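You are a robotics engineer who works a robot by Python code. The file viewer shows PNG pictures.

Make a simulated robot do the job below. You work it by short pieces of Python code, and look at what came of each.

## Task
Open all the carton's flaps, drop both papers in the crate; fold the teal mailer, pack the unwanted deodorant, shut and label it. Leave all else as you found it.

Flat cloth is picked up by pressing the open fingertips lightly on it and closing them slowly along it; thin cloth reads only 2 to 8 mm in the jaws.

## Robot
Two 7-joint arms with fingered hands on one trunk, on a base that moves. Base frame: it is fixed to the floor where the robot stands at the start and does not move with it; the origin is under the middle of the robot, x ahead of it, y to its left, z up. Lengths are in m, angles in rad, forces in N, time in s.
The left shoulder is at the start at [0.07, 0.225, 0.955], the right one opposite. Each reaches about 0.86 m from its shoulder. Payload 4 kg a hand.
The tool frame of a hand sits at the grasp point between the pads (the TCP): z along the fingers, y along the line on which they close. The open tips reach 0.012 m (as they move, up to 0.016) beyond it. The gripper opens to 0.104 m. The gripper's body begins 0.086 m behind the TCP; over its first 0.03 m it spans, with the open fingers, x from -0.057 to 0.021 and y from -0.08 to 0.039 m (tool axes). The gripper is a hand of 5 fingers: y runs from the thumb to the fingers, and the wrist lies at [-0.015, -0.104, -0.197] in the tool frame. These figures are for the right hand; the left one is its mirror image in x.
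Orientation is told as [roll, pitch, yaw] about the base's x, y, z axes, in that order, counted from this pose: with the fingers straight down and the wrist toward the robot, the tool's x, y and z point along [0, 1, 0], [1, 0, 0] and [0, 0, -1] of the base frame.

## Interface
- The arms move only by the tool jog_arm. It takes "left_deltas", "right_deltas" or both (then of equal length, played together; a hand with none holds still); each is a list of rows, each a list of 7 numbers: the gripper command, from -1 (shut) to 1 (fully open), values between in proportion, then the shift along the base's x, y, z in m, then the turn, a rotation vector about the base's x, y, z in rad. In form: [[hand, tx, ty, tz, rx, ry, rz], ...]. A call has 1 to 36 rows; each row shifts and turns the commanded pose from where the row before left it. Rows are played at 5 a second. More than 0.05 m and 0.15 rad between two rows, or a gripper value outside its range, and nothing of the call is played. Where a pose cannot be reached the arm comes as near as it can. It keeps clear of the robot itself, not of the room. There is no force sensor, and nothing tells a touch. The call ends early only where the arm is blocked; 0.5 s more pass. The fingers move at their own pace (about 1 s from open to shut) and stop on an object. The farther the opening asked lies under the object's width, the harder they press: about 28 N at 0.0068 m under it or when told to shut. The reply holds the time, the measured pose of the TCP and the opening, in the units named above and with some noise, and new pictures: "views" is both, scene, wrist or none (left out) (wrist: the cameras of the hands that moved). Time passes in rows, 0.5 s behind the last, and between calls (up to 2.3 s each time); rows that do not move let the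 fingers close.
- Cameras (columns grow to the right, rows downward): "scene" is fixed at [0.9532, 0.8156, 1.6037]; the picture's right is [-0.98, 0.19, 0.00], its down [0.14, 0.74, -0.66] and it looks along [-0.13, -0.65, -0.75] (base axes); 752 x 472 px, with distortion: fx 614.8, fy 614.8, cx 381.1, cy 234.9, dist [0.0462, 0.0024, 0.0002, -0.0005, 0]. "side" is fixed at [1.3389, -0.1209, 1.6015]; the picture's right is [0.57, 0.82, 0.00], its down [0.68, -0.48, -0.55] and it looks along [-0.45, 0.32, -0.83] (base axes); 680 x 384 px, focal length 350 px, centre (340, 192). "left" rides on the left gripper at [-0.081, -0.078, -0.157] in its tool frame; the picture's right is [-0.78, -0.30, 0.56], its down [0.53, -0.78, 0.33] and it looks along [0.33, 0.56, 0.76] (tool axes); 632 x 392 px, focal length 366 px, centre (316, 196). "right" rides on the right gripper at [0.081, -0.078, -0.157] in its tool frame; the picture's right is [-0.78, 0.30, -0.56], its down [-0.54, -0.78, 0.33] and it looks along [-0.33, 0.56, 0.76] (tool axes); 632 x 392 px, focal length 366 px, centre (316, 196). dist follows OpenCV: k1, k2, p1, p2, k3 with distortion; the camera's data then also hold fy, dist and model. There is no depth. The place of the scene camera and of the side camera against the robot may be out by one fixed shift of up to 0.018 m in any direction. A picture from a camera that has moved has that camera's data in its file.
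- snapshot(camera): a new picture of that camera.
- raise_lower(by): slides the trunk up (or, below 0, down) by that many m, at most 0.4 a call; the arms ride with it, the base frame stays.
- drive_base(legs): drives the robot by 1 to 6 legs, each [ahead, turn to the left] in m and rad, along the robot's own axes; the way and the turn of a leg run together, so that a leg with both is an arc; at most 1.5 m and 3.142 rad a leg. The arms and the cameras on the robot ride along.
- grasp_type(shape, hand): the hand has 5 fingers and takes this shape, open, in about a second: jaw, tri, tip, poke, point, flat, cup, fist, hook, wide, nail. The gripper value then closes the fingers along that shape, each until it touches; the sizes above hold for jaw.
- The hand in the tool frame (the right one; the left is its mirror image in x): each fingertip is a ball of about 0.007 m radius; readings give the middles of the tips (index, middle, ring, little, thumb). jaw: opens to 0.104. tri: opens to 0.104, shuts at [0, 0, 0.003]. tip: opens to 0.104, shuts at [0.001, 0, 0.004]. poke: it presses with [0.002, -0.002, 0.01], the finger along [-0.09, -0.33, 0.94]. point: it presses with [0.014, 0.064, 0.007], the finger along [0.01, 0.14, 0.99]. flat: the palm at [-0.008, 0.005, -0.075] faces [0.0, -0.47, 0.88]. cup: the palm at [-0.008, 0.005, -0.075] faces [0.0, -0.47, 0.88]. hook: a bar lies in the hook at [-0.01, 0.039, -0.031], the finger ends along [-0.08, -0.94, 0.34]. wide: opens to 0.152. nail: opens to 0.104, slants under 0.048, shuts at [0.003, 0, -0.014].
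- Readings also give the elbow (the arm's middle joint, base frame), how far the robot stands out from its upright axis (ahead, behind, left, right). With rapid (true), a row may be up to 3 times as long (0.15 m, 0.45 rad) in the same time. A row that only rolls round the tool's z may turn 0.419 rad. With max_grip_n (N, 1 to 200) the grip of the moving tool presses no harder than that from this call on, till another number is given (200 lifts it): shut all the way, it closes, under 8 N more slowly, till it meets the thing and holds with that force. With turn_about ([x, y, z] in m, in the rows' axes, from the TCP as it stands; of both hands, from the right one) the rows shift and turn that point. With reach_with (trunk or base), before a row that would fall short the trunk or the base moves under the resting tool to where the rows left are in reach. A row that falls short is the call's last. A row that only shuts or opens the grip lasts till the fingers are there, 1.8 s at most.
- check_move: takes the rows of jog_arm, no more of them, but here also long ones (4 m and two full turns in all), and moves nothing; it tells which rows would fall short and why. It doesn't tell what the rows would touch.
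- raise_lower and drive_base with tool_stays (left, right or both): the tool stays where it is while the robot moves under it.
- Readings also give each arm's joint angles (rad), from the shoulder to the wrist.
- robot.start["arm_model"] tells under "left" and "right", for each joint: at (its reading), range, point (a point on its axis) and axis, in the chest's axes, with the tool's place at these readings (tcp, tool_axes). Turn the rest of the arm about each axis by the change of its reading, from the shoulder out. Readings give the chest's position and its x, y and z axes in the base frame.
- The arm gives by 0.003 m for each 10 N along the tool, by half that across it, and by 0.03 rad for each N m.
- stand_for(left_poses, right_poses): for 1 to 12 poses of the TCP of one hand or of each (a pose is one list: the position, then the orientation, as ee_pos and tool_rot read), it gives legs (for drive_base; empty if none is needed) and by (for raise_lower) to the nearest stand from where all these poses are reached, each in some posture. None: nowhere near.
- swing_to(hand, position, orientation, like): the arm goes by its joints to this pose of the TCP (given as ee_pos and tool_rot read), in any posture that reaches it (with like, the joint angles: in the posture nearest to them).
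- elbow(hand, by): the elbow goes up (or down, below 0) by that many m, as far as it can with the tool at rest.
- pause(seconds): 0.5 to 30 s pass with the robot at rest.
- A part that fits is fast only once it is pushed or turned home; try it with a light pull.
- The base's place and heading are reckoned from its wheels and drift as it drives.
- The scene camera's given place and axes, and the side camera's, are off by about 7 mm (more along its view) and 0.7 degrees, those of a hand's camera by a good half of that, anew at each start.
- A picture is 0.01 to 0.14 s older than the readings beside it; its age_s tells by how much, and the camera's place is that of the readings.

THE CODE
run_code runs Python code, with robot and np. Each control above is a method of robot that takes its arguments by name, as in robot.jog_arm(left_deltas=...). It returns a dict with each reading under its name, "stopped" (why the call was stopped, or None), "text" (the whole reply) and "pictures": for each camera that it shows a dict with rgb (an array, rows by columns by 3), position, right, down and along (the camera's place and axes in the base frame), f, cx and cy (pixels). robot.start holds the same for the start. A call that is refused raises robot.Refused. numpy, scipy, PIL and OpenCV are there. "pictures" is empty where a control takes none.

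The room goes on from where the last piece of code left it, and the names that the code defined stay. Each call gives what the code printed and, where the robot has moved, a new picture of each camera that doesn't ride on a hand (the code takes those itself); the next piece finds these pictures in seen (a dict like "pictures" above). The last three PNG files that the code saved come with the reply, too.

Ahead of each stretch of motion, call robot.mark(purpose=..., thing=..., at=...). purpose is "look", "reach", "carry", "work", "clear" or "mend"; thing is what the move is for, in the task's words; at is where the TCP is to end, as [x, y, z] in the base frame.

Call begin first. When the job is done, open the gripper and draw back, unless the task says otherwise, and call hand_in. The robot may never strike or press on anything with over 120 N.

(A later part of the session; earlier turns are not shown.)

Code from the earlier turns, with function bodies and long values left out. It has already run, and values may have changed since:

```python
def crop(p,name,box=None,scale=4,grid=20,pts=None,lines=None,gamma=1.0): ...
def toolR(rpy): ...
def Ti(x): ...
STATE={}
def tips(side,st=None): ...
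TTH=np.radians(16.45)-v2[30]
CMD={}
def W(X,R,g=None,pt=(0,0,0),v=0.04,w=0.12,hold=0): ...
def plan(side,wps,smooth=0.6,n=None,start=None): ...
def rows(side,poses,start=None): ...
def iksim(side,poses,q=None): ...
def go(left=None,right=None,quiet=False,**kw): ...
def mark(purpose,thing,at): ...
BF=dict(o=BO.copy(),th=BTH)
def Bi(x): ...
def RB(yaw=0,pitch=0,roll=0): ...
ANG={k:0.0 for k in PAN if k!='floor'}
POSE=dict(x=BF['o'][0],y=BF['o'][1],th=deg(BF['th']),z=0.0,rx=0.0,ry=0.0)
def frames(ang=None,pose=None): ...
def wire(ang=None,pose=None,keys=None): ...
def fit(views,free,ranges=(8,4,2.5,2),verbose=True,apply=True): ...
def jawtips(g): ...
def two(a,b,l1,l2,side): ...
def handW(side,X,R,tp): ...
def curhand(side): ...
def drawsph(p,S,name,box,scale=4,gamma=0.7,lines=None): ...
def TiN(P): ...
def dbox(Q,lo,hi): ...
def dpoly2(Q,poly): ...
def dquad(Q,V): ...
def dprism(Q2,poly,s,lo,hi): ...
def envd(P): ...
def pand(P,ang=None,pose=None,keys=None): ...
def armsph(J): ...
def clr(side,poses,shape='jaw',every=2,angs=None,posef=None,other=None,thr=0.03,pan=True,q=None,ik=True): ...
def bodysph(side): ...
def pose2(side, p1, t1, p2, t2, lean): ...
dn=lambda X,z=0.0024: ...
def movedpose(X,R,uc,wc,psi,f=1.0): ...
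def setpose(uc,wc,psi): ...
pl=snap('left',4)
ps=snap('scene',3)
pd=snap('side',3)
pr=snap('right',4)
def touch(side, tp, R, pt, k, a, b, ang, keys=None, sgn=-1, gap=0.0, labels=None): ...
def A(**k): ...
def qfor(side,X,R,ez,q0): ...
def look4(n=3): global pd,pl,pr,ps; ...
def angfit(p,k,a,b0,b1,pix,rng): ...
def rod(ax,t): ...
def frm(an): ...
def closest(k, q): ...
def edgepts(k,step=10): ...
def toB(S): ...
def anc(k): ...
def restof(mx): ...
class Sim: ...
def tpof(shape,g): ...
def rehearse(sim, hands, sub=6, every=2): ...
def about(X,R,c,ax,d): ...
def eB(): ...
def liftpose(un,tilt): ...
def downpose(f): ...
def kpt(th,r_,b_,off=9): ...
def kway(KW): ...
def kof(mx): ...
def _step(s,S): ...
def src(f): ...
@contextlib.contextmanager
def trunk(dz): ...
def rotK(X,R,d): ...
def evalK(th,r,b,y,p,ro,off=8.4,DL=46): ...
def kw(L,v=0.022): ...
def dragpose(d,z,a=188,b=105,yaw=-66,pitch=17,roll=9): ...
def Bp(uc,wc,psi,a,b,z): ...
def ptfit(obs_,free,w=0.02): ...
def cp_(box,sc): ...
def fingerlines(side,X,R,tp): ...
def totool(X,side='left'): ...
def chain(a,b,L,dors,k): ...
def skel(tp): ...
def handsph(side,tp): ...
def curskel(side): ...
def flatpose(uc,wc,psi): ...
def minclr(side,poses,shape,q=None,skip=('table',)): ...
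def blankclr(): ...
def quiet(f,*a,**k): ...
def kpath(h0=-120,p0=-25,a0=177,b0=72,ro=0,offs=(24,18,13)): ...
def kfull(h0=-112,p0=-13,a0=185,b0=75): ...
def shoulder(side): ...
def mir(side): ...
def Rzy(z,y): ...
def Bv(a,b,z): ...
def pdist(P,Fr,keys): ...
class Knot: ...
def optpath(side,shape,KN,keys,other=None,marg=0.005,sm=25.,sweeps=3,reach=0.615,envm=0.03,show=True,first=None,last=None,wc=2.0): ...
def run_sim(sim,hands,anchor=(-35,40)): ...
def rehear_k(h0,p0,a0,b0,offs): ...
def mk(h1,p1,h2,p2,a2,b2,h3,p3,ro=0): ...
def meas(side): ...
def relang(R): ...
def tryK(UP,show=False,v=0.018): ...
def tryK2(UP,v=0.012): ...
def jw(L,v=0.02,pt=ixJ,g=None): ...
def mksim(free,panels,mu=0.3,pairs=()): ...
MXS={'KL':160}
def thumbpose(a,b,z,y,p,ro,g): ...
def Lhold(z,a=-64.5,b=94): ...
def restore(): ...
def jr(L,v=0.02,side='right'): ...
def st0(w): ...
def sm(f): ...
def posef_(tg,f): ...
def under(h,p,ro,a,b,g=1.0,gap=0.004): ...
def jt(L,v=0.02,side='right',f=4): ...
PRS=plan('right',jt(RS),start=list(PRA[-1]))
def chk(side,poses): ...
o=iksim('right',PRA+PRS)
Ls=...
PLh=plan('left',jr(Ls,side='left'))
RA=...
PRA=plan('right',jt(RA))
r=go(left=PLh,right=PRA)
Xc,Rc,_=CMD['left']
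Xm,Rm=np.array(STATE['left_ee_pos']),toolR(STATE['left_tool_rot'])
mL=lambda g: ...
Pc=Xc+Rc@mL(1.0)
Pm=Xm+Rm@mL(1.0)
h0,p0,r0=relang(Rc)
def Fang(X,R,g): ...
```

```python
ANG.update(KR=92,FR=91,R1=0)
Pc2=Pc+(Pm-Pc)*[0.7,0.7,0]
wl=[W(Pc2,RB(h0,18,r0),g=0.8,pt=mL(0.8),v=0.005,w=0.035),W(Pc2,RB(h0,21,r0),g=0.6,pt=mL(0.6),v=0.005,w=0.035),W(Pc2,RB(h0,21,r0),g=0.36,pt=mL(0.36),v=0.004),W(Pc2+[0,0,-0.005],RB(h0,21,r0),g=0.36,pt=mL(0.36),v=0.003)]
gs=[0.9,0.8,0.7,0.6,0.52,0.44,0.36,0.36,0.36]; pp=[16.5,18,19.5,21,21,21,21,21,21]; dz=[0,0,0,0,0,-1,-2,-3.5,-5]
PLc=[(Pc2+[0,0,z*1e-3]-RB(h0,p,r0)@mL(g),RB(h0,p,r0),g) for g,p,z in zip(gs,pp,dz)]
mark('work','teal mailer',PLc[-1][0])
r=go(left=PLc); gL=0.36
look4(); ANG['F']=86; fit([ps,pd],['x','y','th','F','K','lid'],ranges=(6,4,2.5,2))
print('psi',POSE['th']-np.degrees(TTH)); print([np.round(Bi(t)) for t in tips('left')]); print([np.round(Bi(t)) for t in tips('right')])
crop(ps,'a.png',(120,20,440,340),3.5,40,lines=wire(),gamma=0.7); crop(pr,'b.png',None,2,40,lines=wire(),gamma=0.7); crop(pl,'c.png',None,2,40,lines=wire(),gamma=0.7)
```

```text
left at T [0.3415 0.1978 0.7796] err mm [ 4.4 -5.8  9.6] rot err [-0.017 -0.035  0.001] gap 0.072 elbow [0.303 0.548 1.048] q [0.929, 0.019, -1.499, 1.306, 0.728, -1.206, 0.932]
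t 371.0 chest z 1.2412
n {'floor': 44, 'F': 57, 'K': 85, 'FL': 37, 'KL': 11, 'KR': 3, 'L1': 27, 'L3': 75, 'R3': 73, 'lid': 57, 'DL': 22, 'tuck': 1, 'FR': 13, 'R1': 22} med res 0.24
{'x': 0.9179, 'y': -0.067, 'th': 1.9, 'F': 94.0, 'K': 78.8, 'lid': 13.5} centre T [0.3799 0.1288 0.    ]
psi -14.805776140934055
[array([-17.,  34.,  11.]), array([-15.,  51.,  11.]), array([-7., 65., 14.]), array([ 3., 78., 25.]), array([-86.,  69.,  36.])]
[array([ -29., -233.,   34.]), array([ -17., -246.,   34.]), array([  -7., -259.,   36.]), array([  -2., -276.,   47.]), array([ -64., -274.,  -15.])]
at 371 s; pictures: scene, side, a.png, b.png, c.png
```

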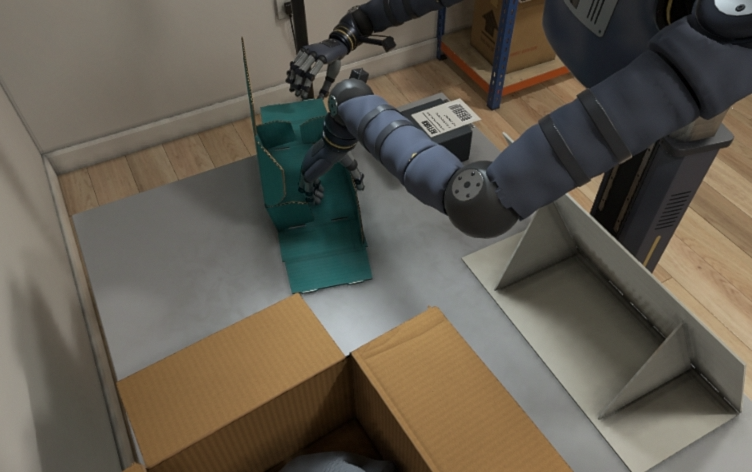

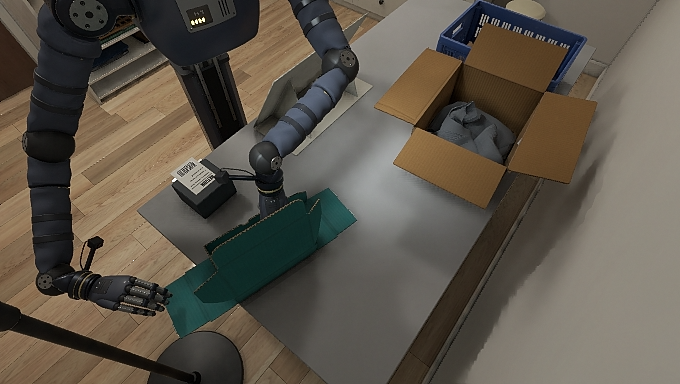

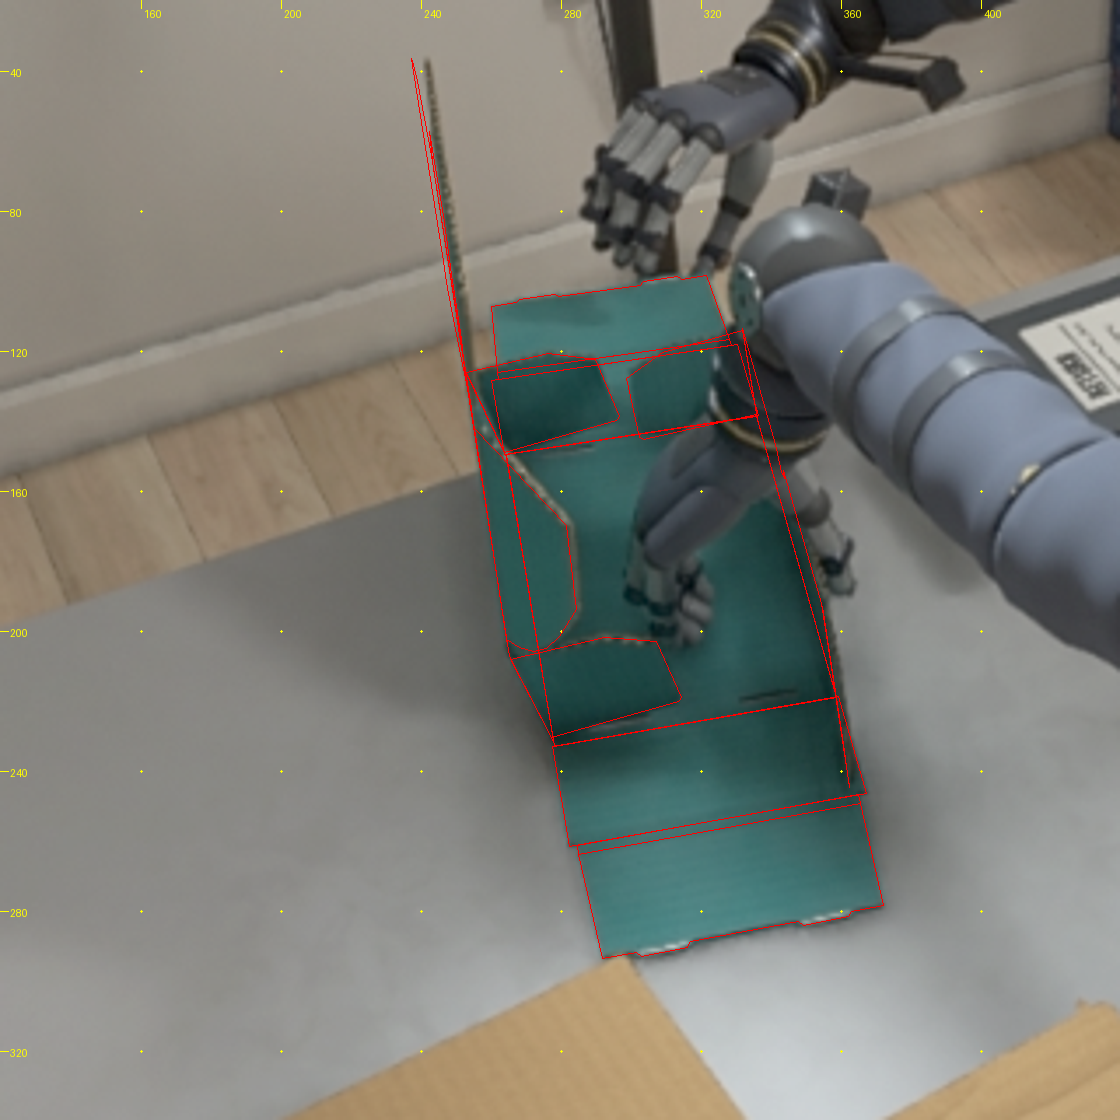

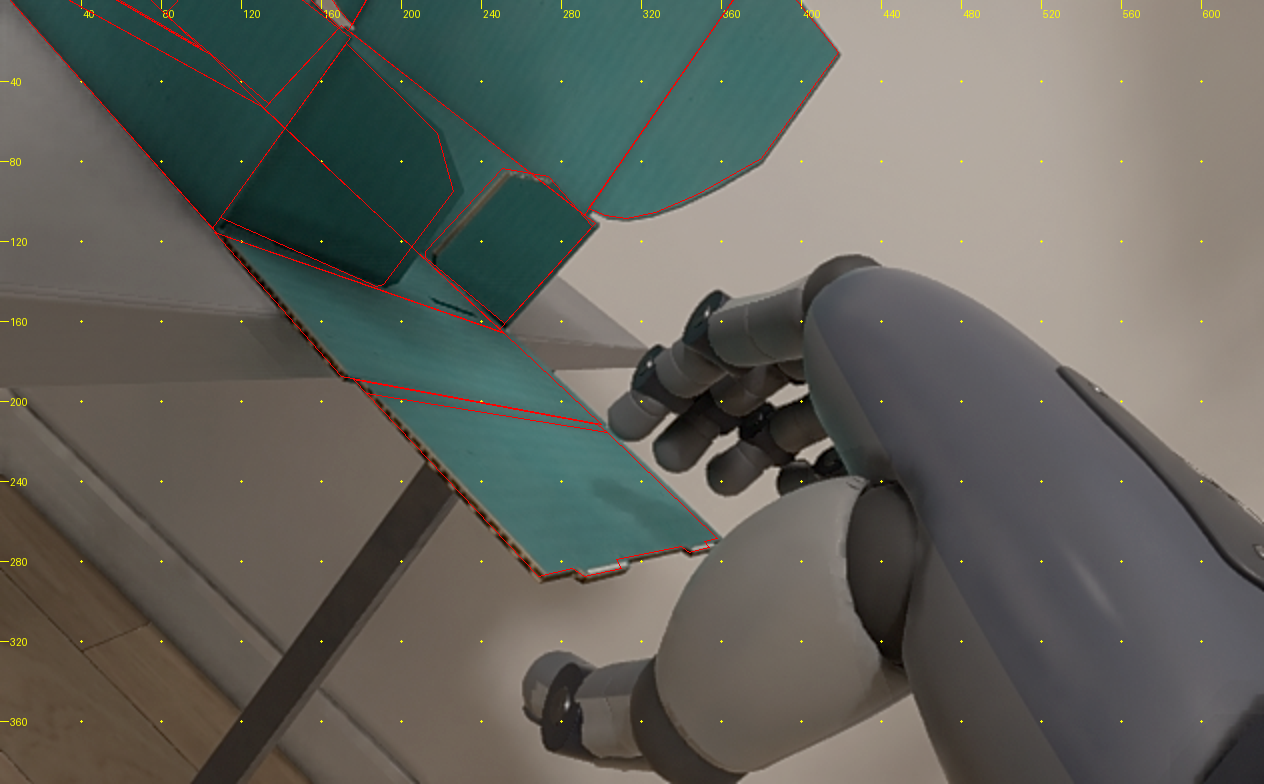

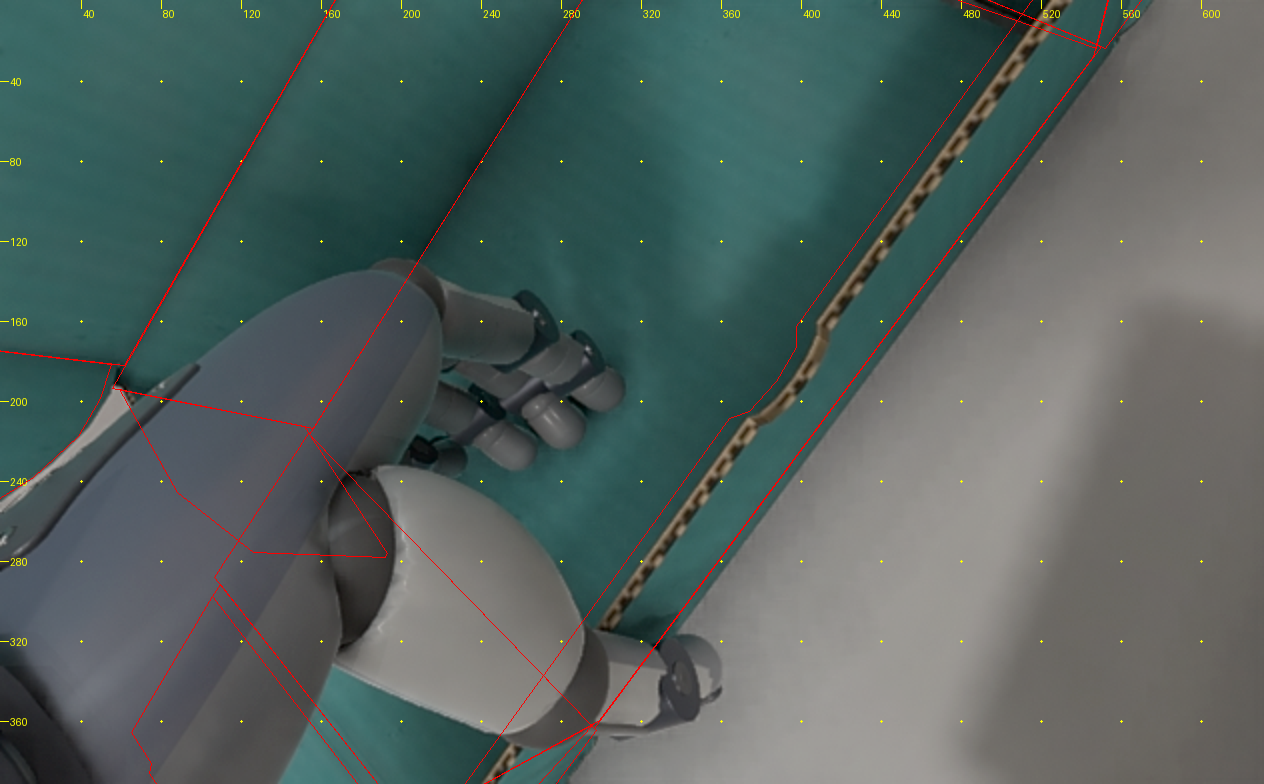

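```python
ANG.update(KR=90,FR=89,lid=15)
POSE_now=dict(POSE); BF_now={k:(v.copy() if hasattr(v,'copy') else v) for k,v in BF.items()}
Xm,Rm=np.array(STATE['left_ee_pos']),toolR(STATE['left_tool_rot']); SL_=handW('left',Xm,Rm,jawtips(0.5))[0]
keep=dict(ANG); ANG.update(F=88,K=77)
RS=[(-22,-244,-14,42,-45,0,0.1,0.018),(-20,-240,18,42,-45,0,0.1,0.016),(-20,-227,53,43,-42,0,0.15,0.022),(-20,-195,95,45,-37,0,0.2,0.025),(-20,-165,113,47,-33,0,0.2,0.022),(-20,-138,120,48,-31,0,0.2,0.018)]
PRS=plan('right',jt(RS))
RBk=[(10,-150,168,48,-32,0,0.3,0.02),(-12,-205,150,48,-34,0,0.7,0.03),(-30,-245,110,48,-36,0,1.0,0.03),(-26,-228,78,50,-37,0,1.0,0.022)]
RF=[(-18,-190,96,52,-34,0,1.0,0.022),(-18,-150,117,56,-30,0,0.9,0.022),(-18,-115,126,64,-25,0,0.7,0.02),(-18,-85,117,72,-24,0,0.4,0.018),(-18,-63,84,80,-20,0,0.1,0.016),(-18,-65,52,85,-9,0,-0.1,0.014),(-18,-81,30,88,-4,0,-0.43,0.012),(-18,-97,21,90,0,0,-0.75,0.008),(-18,-103,20,90,0,0,-0.86,0.004)]
PRB=plan('right',jr(RBk),start=list(PRS[-1])); PRF=plan('right',jr(RF),start=list(PRB[-1]))
prs=[('FR','R1',1),('KR','R1',1),('FR','R2',1),('KR','R2',1),('FR','R3',1),('KR','R3',1),('KR','floor',1),('FR','floor',1),('R3','floor',1)]
MXS.update(F=152,K=149)
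sim=mksim(['R1','R2','R3','FR','KR','K'],['R1','R2','R3','F','FR','KR','K','lid','DR'],pairs=prs,mu=0.5)
allp=PRS+PRB+PRF
res=rehearse(sim,[('right',[tuple(CMD['right'])]+allp,'jaw')],every=1)
print(len(PRS),len(PRB),len(PRF))
clr('right',allp,'jaw',every=2,thr=0.05,other=SL_,pan=False)
ANG.update(keep)
```

```text
0 R1 0 R2 0 R3 0 FR 89 KR 90 K 77 | F [0 0 0] 
1 R1 0 R2 0 R3 0 FR 89 KR 90 K 77 | F [0 0 0] 
2 R1 0 R2 0 R3 0 FR 89 KR 90 K 77 | F [0 0 0] 
3 R1 0 R2 0 R3 0 FR 89 KR 90 K 77 | F [0 0 0] 
4 R1 3 R2 2 R3 2 FR 89 KR 90 K 77 | F [1 1 0] R3/RthumbM 2
5 R1 7 R2 4 R3 4 FR 89 KR 90 K 77 | F [1 1 1] R3/RthumbM 2
6 R1 11 R2 6 R3 5 FR 89 KR 90 K 77 | F [0 1 1] R3/RthumbM 1
7 R1 19 R2 6 R3 5 FR 89 KR 90 K 77 | F [0 1 1] R3/RthumbM 1
8 R1 27 R2 6 R3 5 FR 89 KR 90 K 77 | F [0 1 1] R3/RthumbM 1
9 R1 36 R2 6 R3 5 FR 89 KR 90 K 77 | F [0 1 1] R3/RthumbM 1
10 R1 46 R2 5 R3 4 FR 89 KR 90 K 77 | F [0 1 1] R3/Rthumb 2
11 R1 56 R2 5 R3 4 FR 89 KR 90 K 77 | F [0 1 1] R3/Rthumb 2
12 R1 65 R2 5 R3 5 FR 89 KR 90 K 77 | F [0 1 1] R3/Rthumb 2
13 R1 73 R2 6 R3 5 FR 89 KR 90 K 77 | F [0 2 1] R3/Rthumb 2
14 R1 78 R2 6 R3 5 FR 89 KR 90 K 77 | F [0 2 1] R3/Rthumb 2
15 R1 79 R2 6 R3 5 FR 89 KR 90 K 77 | F [0 2 1] R3/Rthumb 2
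16 R1 78 R2 6 R3 5 FR 89 KR 90 K 77 | F [0 2 1] R3/Rthumb 2
17 R1 73 R2 5 R3 5 FR 89 KR 90 K 77 | F [0 1 1] R3/Rthumb 2
18 R1 66 R2 4 R3 4 FR 89 KR 90 K 77 | F [0 1 1] R3/Rthumb 1
19 R1 59 R2 4 R3 3 FR 89 KR 90 K 77 | F [0 1 1] R3/Rthumb 1
20 R1 51 R2 3 R3 2 FR 89 KR 90 K 77 | F [0 1 0] R3/Rthumb 1
21 R1 37 R2 0 R3 0 FR 89 KR 90 K 77 | F [0 0 0] 
22 R1 37 R2 0 R3 0 FR 89 KR 90 K 77 | F [0 0 0] 
23 R1 37 R2 0 R3 0 FR 89 KR 90 K 77 | F [0 0 0] 
24 R1 37 R2 0 R3 0 FR 89 KR 90 K 77 | F [0 0 0] 
25 R1 37 R2 0 R3 0 FR 89 KR 90 K 77 | F [0 0 0] 
26 R1 36 R2 -0 R3 -0 FR 89 KR 90 K 77 | F [ 0  7 -5] R3/Rindex 8
27 R1 33 R2 -2 R3 -2 FR 89 KR 90 K 77 | F [ 1  7 -5] R3/Rindex 1, R3/Rmiddle 9
28 R1 30 R2 -1 R3 -1 FR 89 KR 90 K 77 | F [0 0 0] R3/Rmiddle 0
29 R1 31 R2 -1 R3 -1 FR 89 KR 90 K 77 | F [0 0 0] R3/Rmiddle 0
30 R1 35 R2 -0 R3 -0 FR 89 KR 90 K 77 | F [0 0 0] R3/Rring 1
31 R1 37 R2 0 R3 0 FR 89 KR 90 K 77 | F [0 0 0] 
32 R1 37 R2 0 R3 0 FR 89 KR 90 K 77 | F [0 0 0] 
33 R1 37 R2 0 R3 0 FR 89 KR 90 K 77 | F [0 0 0] 
34 R1 38 R2 0 R3 0 FR 89 KR 90 K 77 | F [0 0 0] 
35 R1 45 R2 1 R3 1 FR 89 KR 90 K 77 | F [0 1 0] R3/RthumbM 1
36 R1 52 R2 3 R3 2 FR 89 KR 90 K 77 | F [0 1 0] R3/RthumbM 1
37 R1 57 R2 4 R3 3 FR 89 KR 90 K 77 | F [0 1 0] R3/RthumbM 1
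38 R1 65 R2 3 R3 2 FR 89 KR 90 K 77 | F [0 2 0] R3/RthumbP 0, R3/Rthumb 2
39 R1 72 R2 1 R3 0 FR 89 KR 90 K 77 | F [ 1  3 -1] R2/Rthumb 1, R3/Rthumb 2
40 R1 79 R2 0 R3 0 FR 89 KR 90 K 77 | F [ 1  4 -1] R1/Rthumb 4
41 R1 83 R2 -2 R3 -1 FR 89 KR 90 K 77 | F [ 3  5 -6] R1/Rthumb 5, R3/Rpalm 5, R3/RthumbP 1
42 R1 97 R2 -11 R3 -17 FR 114 KR 110 K 78 | F [ 27  11 -36] R3/Rpalm 41, R3/RthumbP 12, FR/R1 11, KR/R1 2
43 R1 108 R2 -10 R3 -38 FR 122 KR 142 K 83 | F [ 27  14 -37] R3/Rpalm 38, R3/RthumbP 22, FR/Rindex 3, FR/R1 25, KR/R1 9
44 R1 114 R2 -12 R3 -50 FR 117 KR 146 K 83 | F [ 21  10 -41] R3/Rpalm 33, R3/RthumbP 28, FR/Rindex 15, FR/R1 21, KR/R1 2, FR/R2 10, KR/R2 7
45 R1 117 R2 -16 R3 -55 FR 110 KR 158 K 88 | F [  7  -1 -49] R1/Rlittle 12, R2/RlittleM 4, R3/Rpalm 30, R3/RlittleM 3, R3/RthumbP 36, FR/Rindex 16, FR/Rmiddle 1, FR/R1 26, KR/R1 11, KR/R2 8, KR/R3 11
46 R1 113 R2 -15 R3 -55 FR 100 KR 145 K 83 | F [  -7  -60 -136] R1/RindexP 5, R1/Rring 0, R1/RlittleM 7, R1/Rlittle 31, R2/RindexP 19, R2/RlittleP 20, R2/RlittleM 9, R3/RindexP 15, R3/Rpalm 44, R3/RlittleP 23, R3/RlittleM 3, R3/RthumbP 68, FR/Rindex 15, FR/Rmiddle 12, FR/R1 21, KR/R1 1, KR/R2 7
47 R1 109 R2 -10 R3 -57 FR 96 KR 134 K 79 | F [ -23  -75 -151] R1/RindexP 3, R1/Rindex 9, R1/Rmiddle 6, R1/Rring 7, R1/RlittleP 1, R1/Rlittle 34, R2/RindexP 16, R2/RlittleP 27, R3/RindexP 13, R3/Rpalm 53, R3/RlittleP 30, R3/RthumbP 79, FR/Rindex 19, FR/Rmiddle 14, FR/R1 38, KR/R1 1, KR/R2 4
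48 R1 108 R2 -10 R3 -56 FR 96 KR 132 K 78 | F [ -26  -65 -125] R1/RindexP 2, R1/Rindex 9, R1/Rmiddle 6, R1/Rring 7, R1/Rlittle 30, R2/RindexP 11, R2/RlittleP 24, R3/RindexP 9, R3/Rpalm 57, R3/RlittleP 26, R3/RthumbP 73, FR/Rindex 19, FR/Rmiddle 14, FR/R1 37, KR/R1 1, KR/R2 4
rest {'R1': 58, 'R2': 0, 'R3': 0, 'FR': 89, 'KR': 90, 'K': 77}
15 13 20
0 [ 0.275 -0.108  0.763] q [-0.04  0.72  0.04  0.9   2.44 -1.2  -2.05] | 
2 [ 0.3   -0.098  0.763] q [ 0.01  0.69  0.01  0.9   2.42 -1.15 -2.03] | 
4 [ 0.319 -0.089  0.777] q [ 0.01  0.69  0.    0.97  2.41 -1.09 -1.99] | 
6 [ 0.323 -0.081  0.809] q [-0.06  0.74  0.01  1.16  2.41 -0.99 -1.88] | 
8 [ 0.33  -0.06   0.846] q [-0.13  0.84 -0.02  1.39  2.36 -0.83 -1.72] | 
10 [ 0.34  -0.029  0.876] q [-0.13  0.96 -0.1   1.58  2.29 -0.68 -1.52] | 
12 [0.349 0.006 0.889] q [-0.06  1.05 -0.24  1.7   2.19 -0.57 -1.35] | 
14 [0.352 0.018 0.892] q [-0.02  1.07 -0.3   1.73  2.15 -0.53 -1.29] | 
16 [0.347 0.006 0.894] q [-0.05  1.07 -0.25  1.71  2.19 -0.56 -1.33] | 
18 [ 0.332 -0.027  0.897] q [-0.13  1.08 -0.13  1.65  2.28 -0.66 -1.42] | 
20 [ 0.307 -0.064  0.889] q [-0.22  1.06 -0.    1.55  2.36 -0.79 -1.55] | 
22 [ 0.276 -0.102  0.864] q [-0.26  1.    0.07  1.38  2.42 -0.96 -1.7 ] | lamp/wrist 49
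24 [ 0.254 -0.127  0.827] q [-0.19  0.94  0.05  1.17  2.44 -1.12 -1.84] | lamp/palm 36
26 [ 0.259 -0.119  0.797] q [-0.09  0.87 -0.01  1.04  2.41 -1.18 -1.92] | lamp/palm 39
28 [ 0.261 -0.116  0.796] q [-0.08  0.87 -0.02  1.05  2.4  -1.18 -1.91] | lamp/palm 41
30 [ 0.275 -0.09   0.813] q [-0.13  0.91 -0.04  1.22  2.37 -1.07 -1.81] | lamp/wrist 48
32 [ 0.288 -0.057  0.836] q [-0.13  0.98 -0.09  1.4   2.31 -0.97 -1.68] | 
34 [ 0.302 -0.026  0.853] q [-0.01  1.03 -0.22  1.48  2.21 -0.96 -1.56] | 
36 [0.318 0.003 0.854] q [ 0.15  1.   -0.35  1.47  2.12 -1.04 -1.51] | 
38 [0.33  0.026 0.839] q [ 0.28  0.93 -0.46  1.41  2.03 -1.13 -1.52] | 
40 [0.338 0.039 0.818] q [ 0.39  0.87 -0.56  1.36  1.91 -1.18 -1.51] | 
42 [0.341 0.038 0.797] q [ 0.48  0.84 -0.66  1.33  1.75 -1.2  -1.46] | 
44 [0.341 0.03  0.78 ] q [ 0.52  0.82 -0.72  1.3   1.67 -1.23 -1.47] | 
46 [0.339 0.022 0.774] q [ 0.54  0.81 -0.74  1.28  1.63 -1.24 -1.47] | 
47 [0.339 0.022 0.774] q [ 0.54  0.81 -0.74  1.28  1.63 -1.24 -1.47] |
at 371 s; pictures: none, as the robot has not moved
```

```python
keep=dict(ANG); ANG.update(F=88,K=77)
RS=[(-26,-244,-14,42,-45,0,0.1,0.018),(-24,-240,18,42,-45,0,0.1,0.016),(-24,-227,53,43,-42,0,0.1,0.022),(-24,-195,95,45,-37,0,0.1,0.025),(-25,-160,115,47,-32,0,0.1,0.025),(-26,-115,124,50,-26,0,0.1,0.024),(-28,-86,114,53,-21,0,0.1,0.02),(-28,-68,92,55,-17,0,0.1,0.014),(-28,-65,76,55,-15,0,0.1,0.01)]
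PRS=plan('right',jt(RS))
for mu in (0.5,):
    sim=mksim(['R1','R2','R3','FR','KR','K'],['R1','R2','R3','F','FR','KR','K','lid','DR'],pairs=prs,mu=mu)
    res=rehearse(sim,[('right',[tuple(CMD['right'])]+PRS,'jaw')],every=1)
clr('right',PRS,'jaw',every=2,thr=0.05,other=SL_,angs=[A(**{k:r[k] for k in('R1','R2','R3','K')}) for r in res[1:]])
ANG.update(keep)
```

```text
0 R1 0 R2 0 R3 0 FR 89 KR 90 K 77 | F [0 0 0] 
1 R1 0 R2 0 R3 0 FR 89 KR 90 K 77 | F [0 0 0] 
2 R1 0 R2 0 R3 0 FR 89 KR 90 K 77 | F [0 0 0] 
3 R1 0 R2 0 R3 0 FR 89 KR 90 K 77 | F [0 0 0] 
4 R1 4 R2 2 R3 2 FR 89 KR 90 K 77 | F [0 2 0] R3/RthumbM 2
5 R1 8 R2 5 R3 4 FR 89 KR 90 K 77 | F [1 1 1] R3/RthumbM 2
6 R1 14 R2 6 R3 5 FR 89 KR 90 K 77 | F [0 0 1] R3/RthumbM 1
7 R1 22 R2 6 R3 5 FR 89 KR 90 K 77 | F [0 1 1] R3/RthumbM 1
8 R1 31 R2 6 R3 5 FR 89 KR 90 K 77 | F [0 1 1] R3/RthumbM 1
9 R1 40 R2 6 R3 5 FR 89 KR 90 K 77 | F [0 1 1] R3/RthumbM 1
10 R1 52 R2 5 R3 4 FR 89 KR 90 K 77 | F [0 1 1] R3/Rthumb 2
11 R1 63 R2 5 R3 5 FR 89 KR 90 K 77 | F [0 1 1] R3/Rthumb 2
12 R1 74 R2 6 R3 5 FR 89 KR 90 K 77 | F [0 2 1] R3/Rthumb 2
13 R1 85 R2 6 R3 5 FR 89 KR 90 K 77 | F [0 2 1] R3/Rthumb 2
14 R1 92 R2 9 R3 8 FR 96 KR 95 K 77 | F [0 3 0] R3/Rthumb 3, FR/R1 1, KR/R1 0
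15 R1 93 R2 26 R3 10 FR 100 KR 97 K 77 | F [ 0  4 -1] R3/Rthumb 4, FR/R1 2, KR/R1 1
16 R1 93 R2 42 R3 11 FR 100 KR 98 K 77 | F [ 0  3 -2] R3/Rthumb 4, FR/R1 2, KR/R1 0
17 R1 93 R2 51 R3 19 FR 99 KR 98 K 78 | F [ 0  3 -3] R3/Rthumb 4, FR/R1 2, KR/R3 1
18 R1 92 R2 58 R3 26 FR 96 KR 97 K 79 | F [ 0  2 -4] R3/Rthumb 4, FR/R1 1, KR/R3 2
19 R1 92 R2 61 R3 31 FR 93 KR 96 K 79 | F [ 0  1 -4] R3/Rthumb 4, FR/R1 1, KR/R3 2
20 R1 92 R2 62 R3 33 FR 93 KR 96 K 80 | F [ 0  1 -4] R3/Rthumb 4, FR/R1 1, KR/R2 1, KR/R3 2
rest {'R1': 45, 'R2': 28, 'R3': 12, 'FR': 89, 'KR': 90, 'K': 77}
0 [ 0.275 -0.108  0.763] q [-0.04  0.72  0.04  0.9   2.44 -1.2  -2.05] | 
2 [ 0.3   -0.096  0.764] q [ 0.    0.69  0.01  0.91  2.42 -1.15 -2.03] | R3/thumb 0
4 [ 0.316 -0.087  0.781] q [-0.02  0.69  0.01  1.02  2.42 -1.07 -1.98] | R3/thumbM -0
6 [ 0.32  -0.077  0.817] q [-0.1   0.76  0.02  1.22  2.41 -0.96 -1.85] | R3/thumbM -0
8 [ 0.327 -0.052  0.854] q [-0.16  0.87 -0.02  1.45  2.35 -0.79 -1.67] | R3/thumbM -0
10 [ 0.337 -0.014  0.881] q [-0.14  1.01 -0.14  1.65  2.26 -0.62 -1.45] | R3/thumb -1
12 [0.349 0.032 0.89 ] q [ 0.06  1.13 -0.41  1.78  2.06 -0.49 -1.16] | R3/thumb -1
14 [0.357 0.071 0.879] q [ 0.29  1.12 -0.68  1.82  1.77 -0.48 -0.86] | R3/thumb -1
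16 [0.361 0.09  0.856] q [ 0.38  1.06 -0.78  1.79  1.61 -0.53 -0.73] | R3/thumb -1, other/index 28
18 [0.363 0.095 0.839] q [ 0.4   1.02 -0.81  1.76  1.54 -0.55 -0.69] | R3/thumb -1, other/index 19
19 [0.363 0.096 0.838] q [ 0.4   1.02 -0.82  1.76  1.53 -0.55 -0.69] | R3/thumb -1, other/index 18
at 371 s; pictures: none, as the robot has not moved
```

```python
Xc,Rc,_=CMD['left']; Pc=Xc+Rc@mL(0.36)
PLc=[(Pc-Rc@mL(g),Rc,g) for g in (0.42,0.48,0.53)]
mark('work','teal mailer',PRS[-1][0])
r=go(left=PLc,right=PRS); gL=0.53
print(r['text'][:300])
look4(); ANG.update(F=88,K=79,R1=92,R2=50,R3=45)
fit([ps,pd],['x','y','th','F','K','lid'],ranges=(4,2.5,2))
print('psi',POSE['th']-np.degrees(TTH)); print([np.round(Bi(t)) for t in tips('left')]); print([np.round(Bi(t)) for t in tips('right')])
crop(ps,'a.png',(200,40,400,260),5,40,lines=wire(),gamma=0.7); crop(pr,'b.png',None,2,40,lines=wire(),gamma=0.7); crop(pl,'c.png',None,2,40,lines=wire(),gamma=0.7)
```

```text
left at T [0.3358 0.2023 0.7801] err mm [ 1.4 -4.7  8.5] rot err [-0.006 -0.021 -0.003] gap 0.0782 elbow [0.302 0.548 1.044] q [0.929, 0.021, -1.501, 1.319, 0.733, -1.23, 0.937]
right at T [0.3609 0.0963 0.8403] err mm [-2.1  0.2  2.5] rot err [ 0.003  0.002 -0.   ] gap 0.0561 elbow [-0.036 -0.102  1.077] q [0.389, 1.021, -0.801, 1.768, 1.531, -0.557, -0.681]
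t 375.5 chest z 1.2409
time_s: 375.5
left_ee_pos: [0.8545, -0.0093, 0.7801]
left_tool_rot: [-0.067, 0.345, -0.386]
left_finger_gap: 0.0782
left_shape: jaw
left_fingertips: [[-0.0063, 0.0456, 0.0039], [0.0113, 0.0469, 0.0043], [0.0266, 0.0485, -0.0007], [0.0428, 0.0478, -0.015], [-0.0001, -0.0486, 0.0038]]
left_joint angle
n {'floor': 50, 'F': 25, 'K': 101, 'FL': 34, 'FR': 28, 'KL': 10, 'KR': 17, 'L1': 25, 'R1': 56, 'R2': 37, 'L3': 75, 'R3': 13, 'lid': 82, 'DL': 4, 'DR': 82, 'tuck': 40} med res 0.31
{'x': 0.9234, 'y': -0.0674, 'th': 3.2, 'F': 83.3, 'K': 80.7, 'lid': 13.2} centre T [0.3851 0.1269 0.    ]
psi -13.5127859050344
[array([-31.,  38.,  11.]), array([-23.,  54.,   9.]), array([-13.,  67.,  13.]), array([-3., 80., 25.]), array([-108.,   82.,   43.])]
[array([-0., -3., 95.]), array([ 13., -13.,  96.]), array([ 26., -23.,  98.]), array([ 38., -33., 112.]), array([-37., -62.,  77.])]
at 376 s; pictures: scene, side, a.png, b.png, c.png
```

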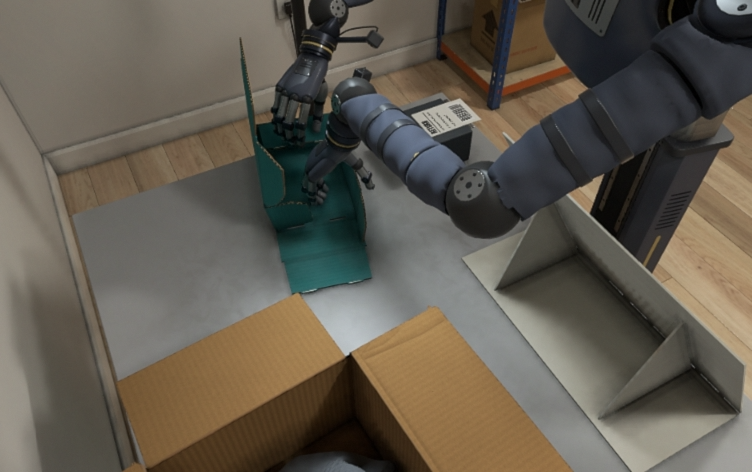

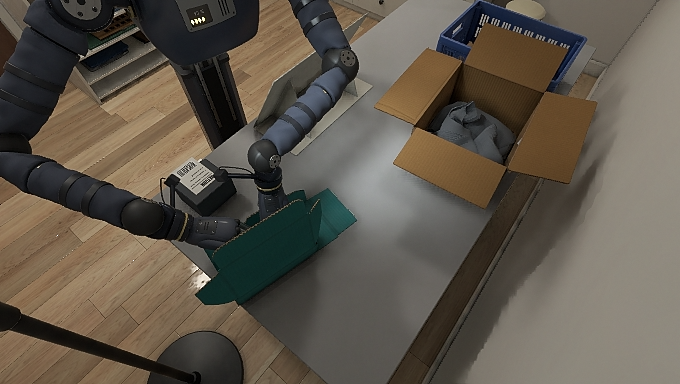

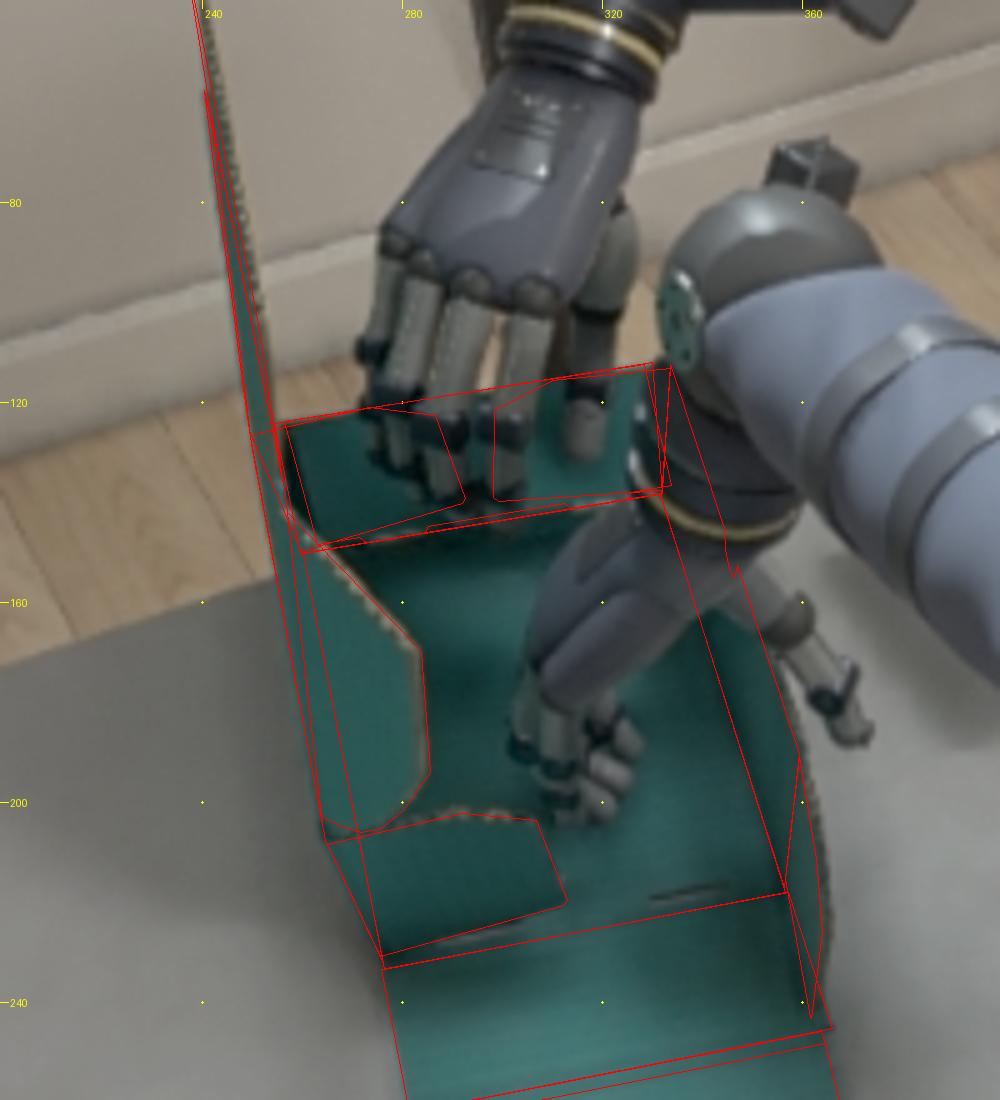

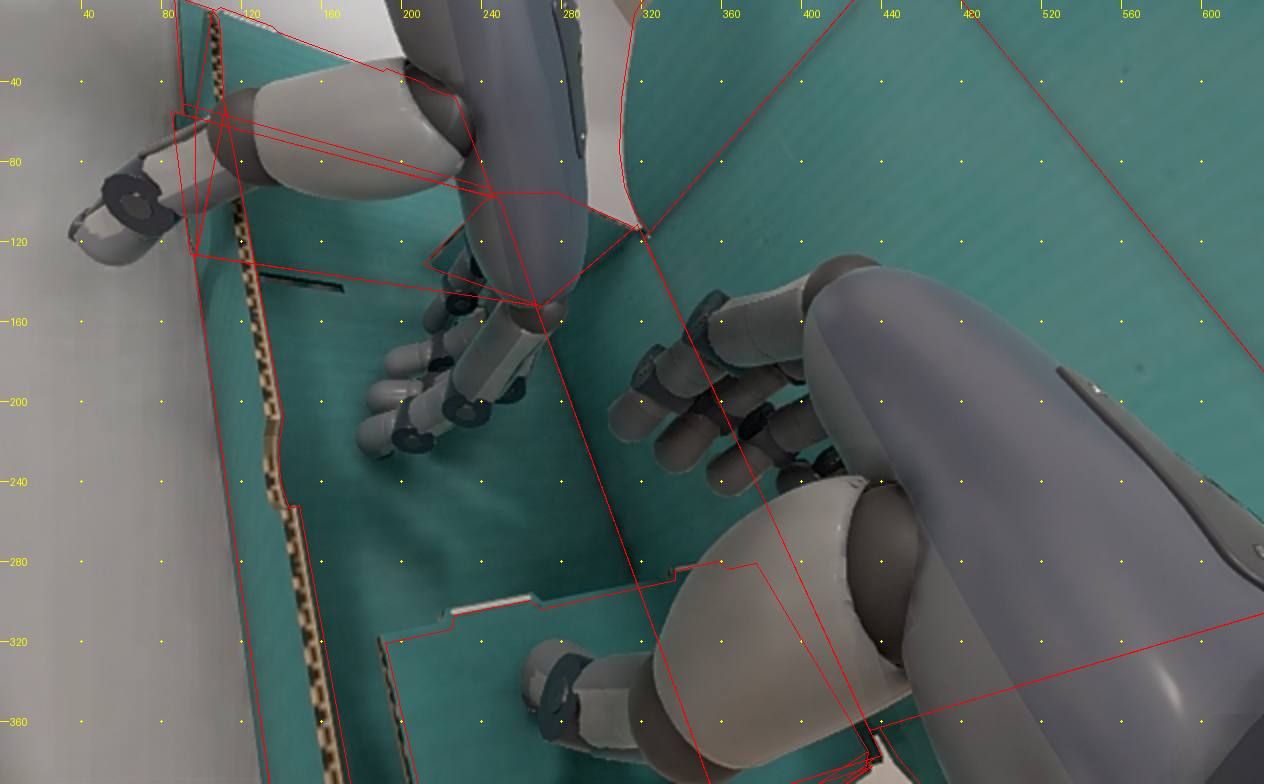

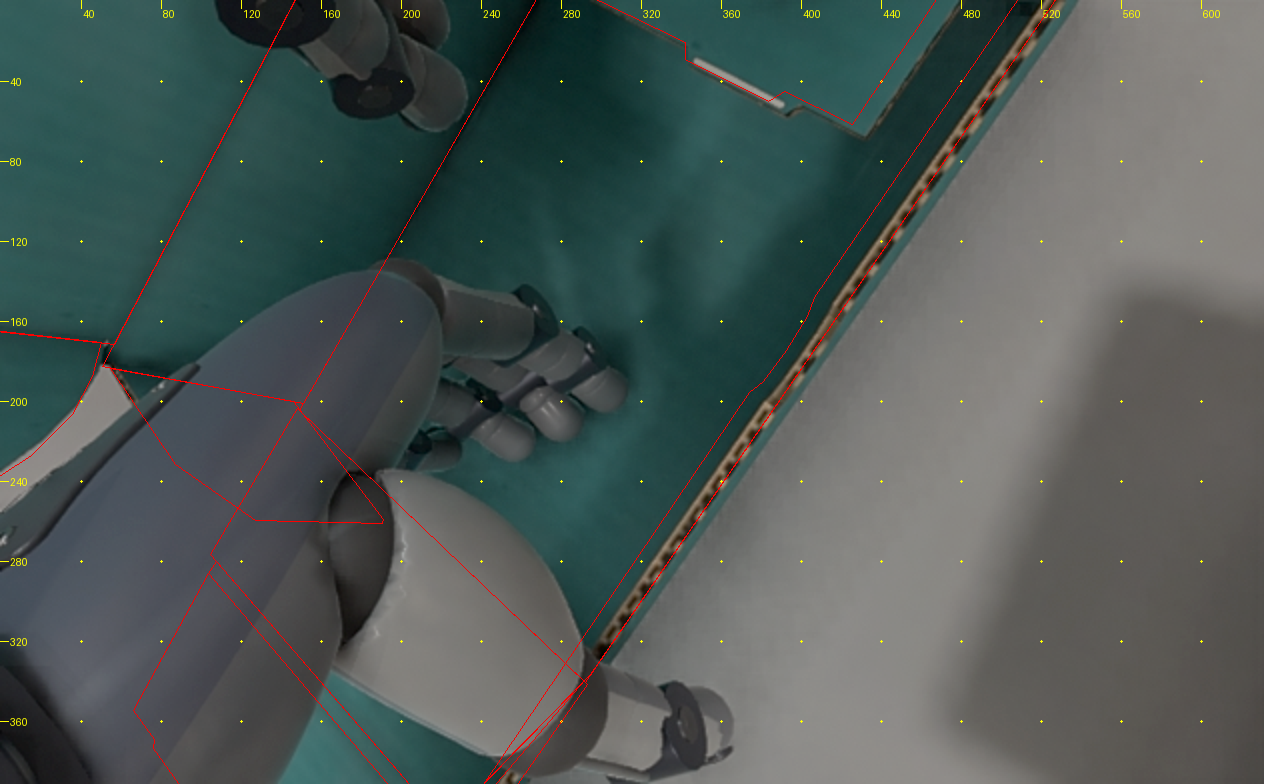

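```python
POSE_now=dict(POSE); BF_now={k:(v.copy() if hasattr(v,'copy') else v) for k,v in BF.items()}
Xm,Rm=np.array(STATE['left_ee_pos']),toolR(STATE['left_tool_rot']); SL_=handW('left',Xm,Rm,jawtips(0.5))[0]
print(Bi(tips('right')[4]),relang(CMD['right'][1]))
RBa=[(-34,-70,96,54,-18,0,0.1,0.014),(-34,-92,114,53,-22,0,0.1,0.018),(-34,-130,119,52,-27,0,0.15,0.022),(-36,-185,112,52,-31,0,0.25,0.025)]
RBb=[(-8,-180,158,52,-32,0,0.4,0.025),(-20,-216,140,53,-32,0,0.5,0.022),(-20,-216,108,54,-31,0,0.6,0.018)]
PRB=plan('right',jt(RBa)+jr(RBb))
for rest in [(45,22,20),(38,15,13)]:
    sim=mksim(['R1','R2','R3'],['R1','R2','R3','F','FR','KR','K','lid','DR'],pairs=[],mu=0.5); sim.mx.update(R1=92,R2=50,R3=45); sim.rest.update(dict(zip(['R1','R2','R3'],rest)))
    import builtins
    _restof=restof
    if rest[0]<40: restof=lambda m:_restof(m)-7
    res=rehearse(sim,[('right',[tuple(CMD['right'])]+PRB,'jaw')],every=2); restof=_restof
clr('right',PRB,'jaw',every=2,thr=0.06,other=SL_,angs=[A(**{k:r[k] for k in('R1','R2','R3')}) for r in res[1:]])
```

```text
[-36.5547 -62.0221  77.4732] [ 53.7 -15.    0. ]
0 R1 77 R2 57 R3 51 | F [ 0  0 -3] R3/Rthumb 3
2 R1 74 R2 54 R3 47 | F [ 1  0 -2] R3/Rthumb 2
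4 R1 65 R2 47 R3 40 | F [ 0  0 -2] R3/Rthumb 2
6 R1 57 R2 36 R3 31 | F [ 0  1 -1] R3/Rthumb 1
8 R1 45 R2 25 R3 22 | F [0 0 0] 
10 R1 45 R2 25 R3 22 | F [0 0 0] 
12 R1 45 R2 25 R3 22 | F [0 0 0] 
14 R1 45 R2 25 R3 22 | F [0 0 0] 
16 R1 45 R2 25 R3 22 | F [0 0 0] 
rest {'R1': 45, 'R2': 25, 'R3': 22}
0 R1 77 R2 57 R3 50 | F [ 0  0 -4] R3/Rthumb 4
2 R1 74 R2 55 R3 46 | F [ 1  0 -3] R3/Rthumb 3
4 R1 65 R2 48 R3 39 | F [ 0  1 -2] R3/Rthumb 2
6 R1 58 R2 37 R3 30 | F [ 0  1 -2] R3/Rthumb 2
8 R1 48 R2 23 R3 18 | F [0 0 0] R3/Rthumb 0
10 R1 38 R2 19 R3 14 | F [0 0 0] 
12 R1 38 R2 19 R3 14 | F [0 0 0] 
14 R1 38 R2 19 R3 14 | F [0 0 0] 
16 R1 38 R2 19 R3 14 | F [0 0 0] 
rest {'R1': 38, 'R2': 19, 'R3': 14}
0 [0.363 0.095 0.84 ] q [ 0.39  1.01 -0.8   1.76  1.54 -0.56 -0.7 ] | R3/thumb -1, other/index 24
2 [0.361 0.085 0.862] q [ 0.36  1.06 -0.74  1.78  1.68 -0.54 -0.81] | R3/thumb -1, other/index 39
4 [0.353 0.054 0.882] q [ 0.23  1.12 -0.59  1.76  1.97 -0.53 -1.07] | R3/thumb -1
6 [0.342 0.009 0.887] q [ 0.06  1.12 -0.38  1.66  2.24 -0.63 -1.38] | R3/thumb -0
8 [ 0.327 -0.037  0.886] q [-0.02  1.1  -0.24  1.53  2.38 -0.79 -1.56] | lamp/wrist 56, R3/thumb -0
10 [ 0.306 -0.078  0.884] q [-0.07  1.11 -0.16  1.41  2.45 -0.92 -1.65] | lamp/wrist 28
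12 [ 0.289 -0.107  0.864] q [-0.04  1.08 -0.16  1.26  2.46 -1.05 -1.74] | lamp/wrist 18
14 [ 0.286 -0.111  0.838] q [ 0.02  1.03 -0.21  1.16  2.43 -1.1  -1.79] | lamp/wrist 14
15 [ 0.286 -0.111  0.836] q [ 0.03  1.03 -0.21  1.15  2.43 -1.1  -1.79] | lamp/wrist 14
at 376 s; pictures: none, as the robot has not moved
```

```python
RBa=[(-35,-70,96,52,-18,0,0.1,0.014),(-37,-92,114,49,-22,0,0.1,0.018),(-39,-130,119,45,-27,0,0.15,0.022),(-44,-180,112,41,-31,0,0.25,0.025)]
RBb=[(-5,-178,158,40,-32,0,0.35,0.025),(-18,-208,140,40,-32,0,0.4,0.022),(-20,-208,108,40,-31,0,0.5,0.018)]
PRB=plan('right',jt(RBa)+jr(RBb))
clr('right',PRB,'jaw',every=3,thr=0.07,other=SL_,pan=False)
RF=[(-20,-170,108,42,-30,0,0.6,0.02),(-20,-130,117,48,-26,0,0.6,0.02),(-20,-95,113,60,-23,0,0.45,0.018),(-20,-68,92,72,-20,0,0.2,0.016),(-20,-62,70,80,-15,0,0.05,0.014),(-20,-66,50,85,-9,0,-0.1,0.012),(-20,-81,30,88,-4,0,-0.43,0.011),(-20,-97,22,90,0,0,-0.75,0.007),(-20,-103,21,90,0,0,-0.86,0.004)]
PRF=plan('right',jr(RF),start=list(PRB[-1]))
keep=dict(ANG); ANG.update(R1=44,R2=22,R3=20,K=79,F=83)
sim=mksim(['R1','R2','R3','FR','KR','K','F'],['R1','R2','R3','F','FR','KR','K','lid','DR'],pairs=prs,mu=0.5); sim.mx.update(R1=92,R2=50,R3=45)
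res=rehearse(sim,[('right',[PRB[-1]]+PRF,'jaw')],every=1)
clr('right',PRF,'jaw',every=2,thr=0.07,other=SL_,q=iksim('right',PRB)[-1][0],pan=False)
ANG.update(keep)
```

```text
0 [0.363 0.095 0.84 ] q [ 0.39  1.01 -0.8   1.76  1.54 -0.56 -0.69] | other/index 24
3 [0.356 0.069 0.875] q [ 0.29  1.12 -0.69  1.82  1.73 -0.45 -0.8 ] | other/index 61
6 [0.338 0.004 0.887] q [-0.07  1.16 -0.32  1.76  2.22 -0.42 -1.29] | 
9 [ 0.309 -0.064  0.886] q [-0.3   1.1  -0.01  1.63  2.41 -0.6  -1.53] | 
12 [ 0.285 -0.094  0.851] q [-0.31  1.03  0.03  1.48  2.43 -0.73 -1.65] | lamp/wrist 67
14 [ 0.283 -0.094  0.837] q [-0.29  1.01  0.    1.45  2.42 -0.74 -1.67] | lamp/wrist 68
0 R1 44 R2 22 R3 20 FR 89 KR 90 K 79 F 83 | F [0 0 0] 
1 R1 44 R2 22 R3 20 FR 89 KR 90 K 79 F 83 | F [0 0 0] 
2 R1 44 R2 22 R3 20 FR 89 KR 90 K 79 F 83 | F [0 0 0] 
3 R1 46 R2 23 R3 21 FR 89 KR 90 K 79 F 83 | F [0 0 0] 
4 R1 53 R2 27 R3 24 FR 89 KR 90 K 79 F 83 | F [0 0 0] R3/Rindex 1
5 R1 61 R2 28 R3 25 FR 89 KR 90 K 79 F 83 | F [0 1 0] R3/Rindex 1
6 R1 67 R2 31 R3 27 FR 89 KR 90 K 79 F 83 | F [0 1 0] R3/Rindex 1
7 R1 73 R2 34 R3 30 FR 89 KR 90 K 79 F 83 | F [ 0  1 -1] R3/Rindex 1
8 R1 77 R2 37 R3 32 FR 89 KR 90 K 79 F 83 | F [ 0  1 -1] R3/Rindex 2
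9 R1 81 R2 41 R3 36 FR 89 KR 90 K 79 F 83 | F [ 0  1 -2] R3/Rindex 2
10 R1 85 R2 45 R3 39 FR 89 KR 90 K 79 F 83 | F [ 0  1 -2] R3/Rindex 2, R3/Rmiddle 1
11 R1 88 R2 51 R3 44 FR 89 KR 90 K 79 F 83 | F [ 0  1 -3] R3/Rindex 1, R3/Rmiddle 3
12 R1 89 R2 62 R3 47 FR 89 KR 91 K 80 F 83 | F [ 0  1 -4] R3/Rmiddle 4, KR/R2 0, KR/R3 1
13 R1 86 R2 70 R3 53 FR 89 KR 88 K 81 F 83 | F [ 0  0 -4] R3/Rmiddle 4, KR/R1 0, KR/R3 1
14 R1 86 R2 72 R3 64 FR 88 KR 88 K 82 F 83 | F [ 0 -1 -4] R1/Rthumb 1, R3/Rindex 0, R3/Rmiddle 4, KR/R1 1, KR/R3 3
15 R1 87 R2 76 R3 73 FR 89 KR 88 K 82 F 84 | F [ 0 -1 -4] R1/Rthumb 1, R3/Rindex 1, R3/Rmiddle 3, FR/R1 0, KR/R1 1, KR/R2 1, FR/R3 1, KR/R3 3
16 R1 88 R2 81 R3 81 FR 89 KR 89 K 82 F 84 | F [ 0 -2 -4] R1/Rthumb 2, R3/Rindex 2, R3/Rmiddle 3, FR/R1 1, KR/R1 1, KR/R2 2, FR/R3 1, KR/R3 3
17 R1 88 R2 84 R3 89 FR 89 KR 89 K 83 F 84 | F [ 0 -5 -6] R1/Rthumb 3, R3/Rindex 5, R3/Rmiddle 5, FR/R1 1, KR/R1 1, KR/R2 2, FR/R3 3, KR/R3 3, R3/floor 5
18 R1 88 R2 82 R3 95 FR 88 KR 88 K 83 F 84 | F [  0 -11  -8] R1/Rthumb 3, R3/Rindex 7, R3/Rmiddle 7, R3/Rring 2, FR/R1 2, KR/R1 1, KR/R2 2, FR/R3 4, KR/R3 4, R3/floor 14
19 R1 88 R2 82 R3 97 FR 88 KR 88 K 83 F 84 | F [  0 -12  -6] R1/Rthumb 2, R3/Rindex 6, R3/Rmiddle 6, R3/Rring 2, FR/R1 2, KR/R1 1, KR/R2 2, FR/R3 4, KR/R3 4, R3/floor 13
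rest {'R1': 44, 'R2': 40, 'R3': 47, 'FR': 89, 'KR': 90, 'K': 79, 'F': 83}
0 [ 0.283 -0.092  0.837] q [-0.29  1.01 -0.    1.46  2.41 -0.74 -1.67] | lamp/wrist 69
2 [ 0.29  -0.064  0.837] q [-0.28  1.03 -0.06  1.53  2.38 -0.68 -1.62] | 
4 [ 0.3   -0.031  0.846] q [-0.19  1.09 -0.19  1.61  2.3  -0.64 -1.52] | 
6 [ 0.314 -0.004  0.848] q [ 0.03  1.09 -0.37  1.58  2.19 -0.77 -1.45] | 
8 [0.328 0.02  0.839] q [ 0.23  1.01 -0.5   1.49  2.08 -0.94 -1.45] | 
10 [0.34  0.034 0.822] q [ 0.4   0.92 -0.61  1.38  1.97 -1.09 -1.49] | 
12 [0.345 0.036 0.802] q [ 0.51  0.86 -0.71  1.3   1.84 -1.18 -1.5 ] | other/middleP 65
14 [0.346 0.031 0.785] q [ 0.57  0.82 -0.78  1.26  1.75 -1.21 -1.51] | other/middleP 70
16 [0.346 0.023 0.776] q [ 0.6   0.81 -0.82  1.24  1.68 -1.23 -1.51] | 
18 [0.345 0.02  0.775] q [ 0.6   0.81 -0.82  1.23  1.68 -1.23 -1.51] |
at 376 s; pictures: none, as the robot has not moved
```

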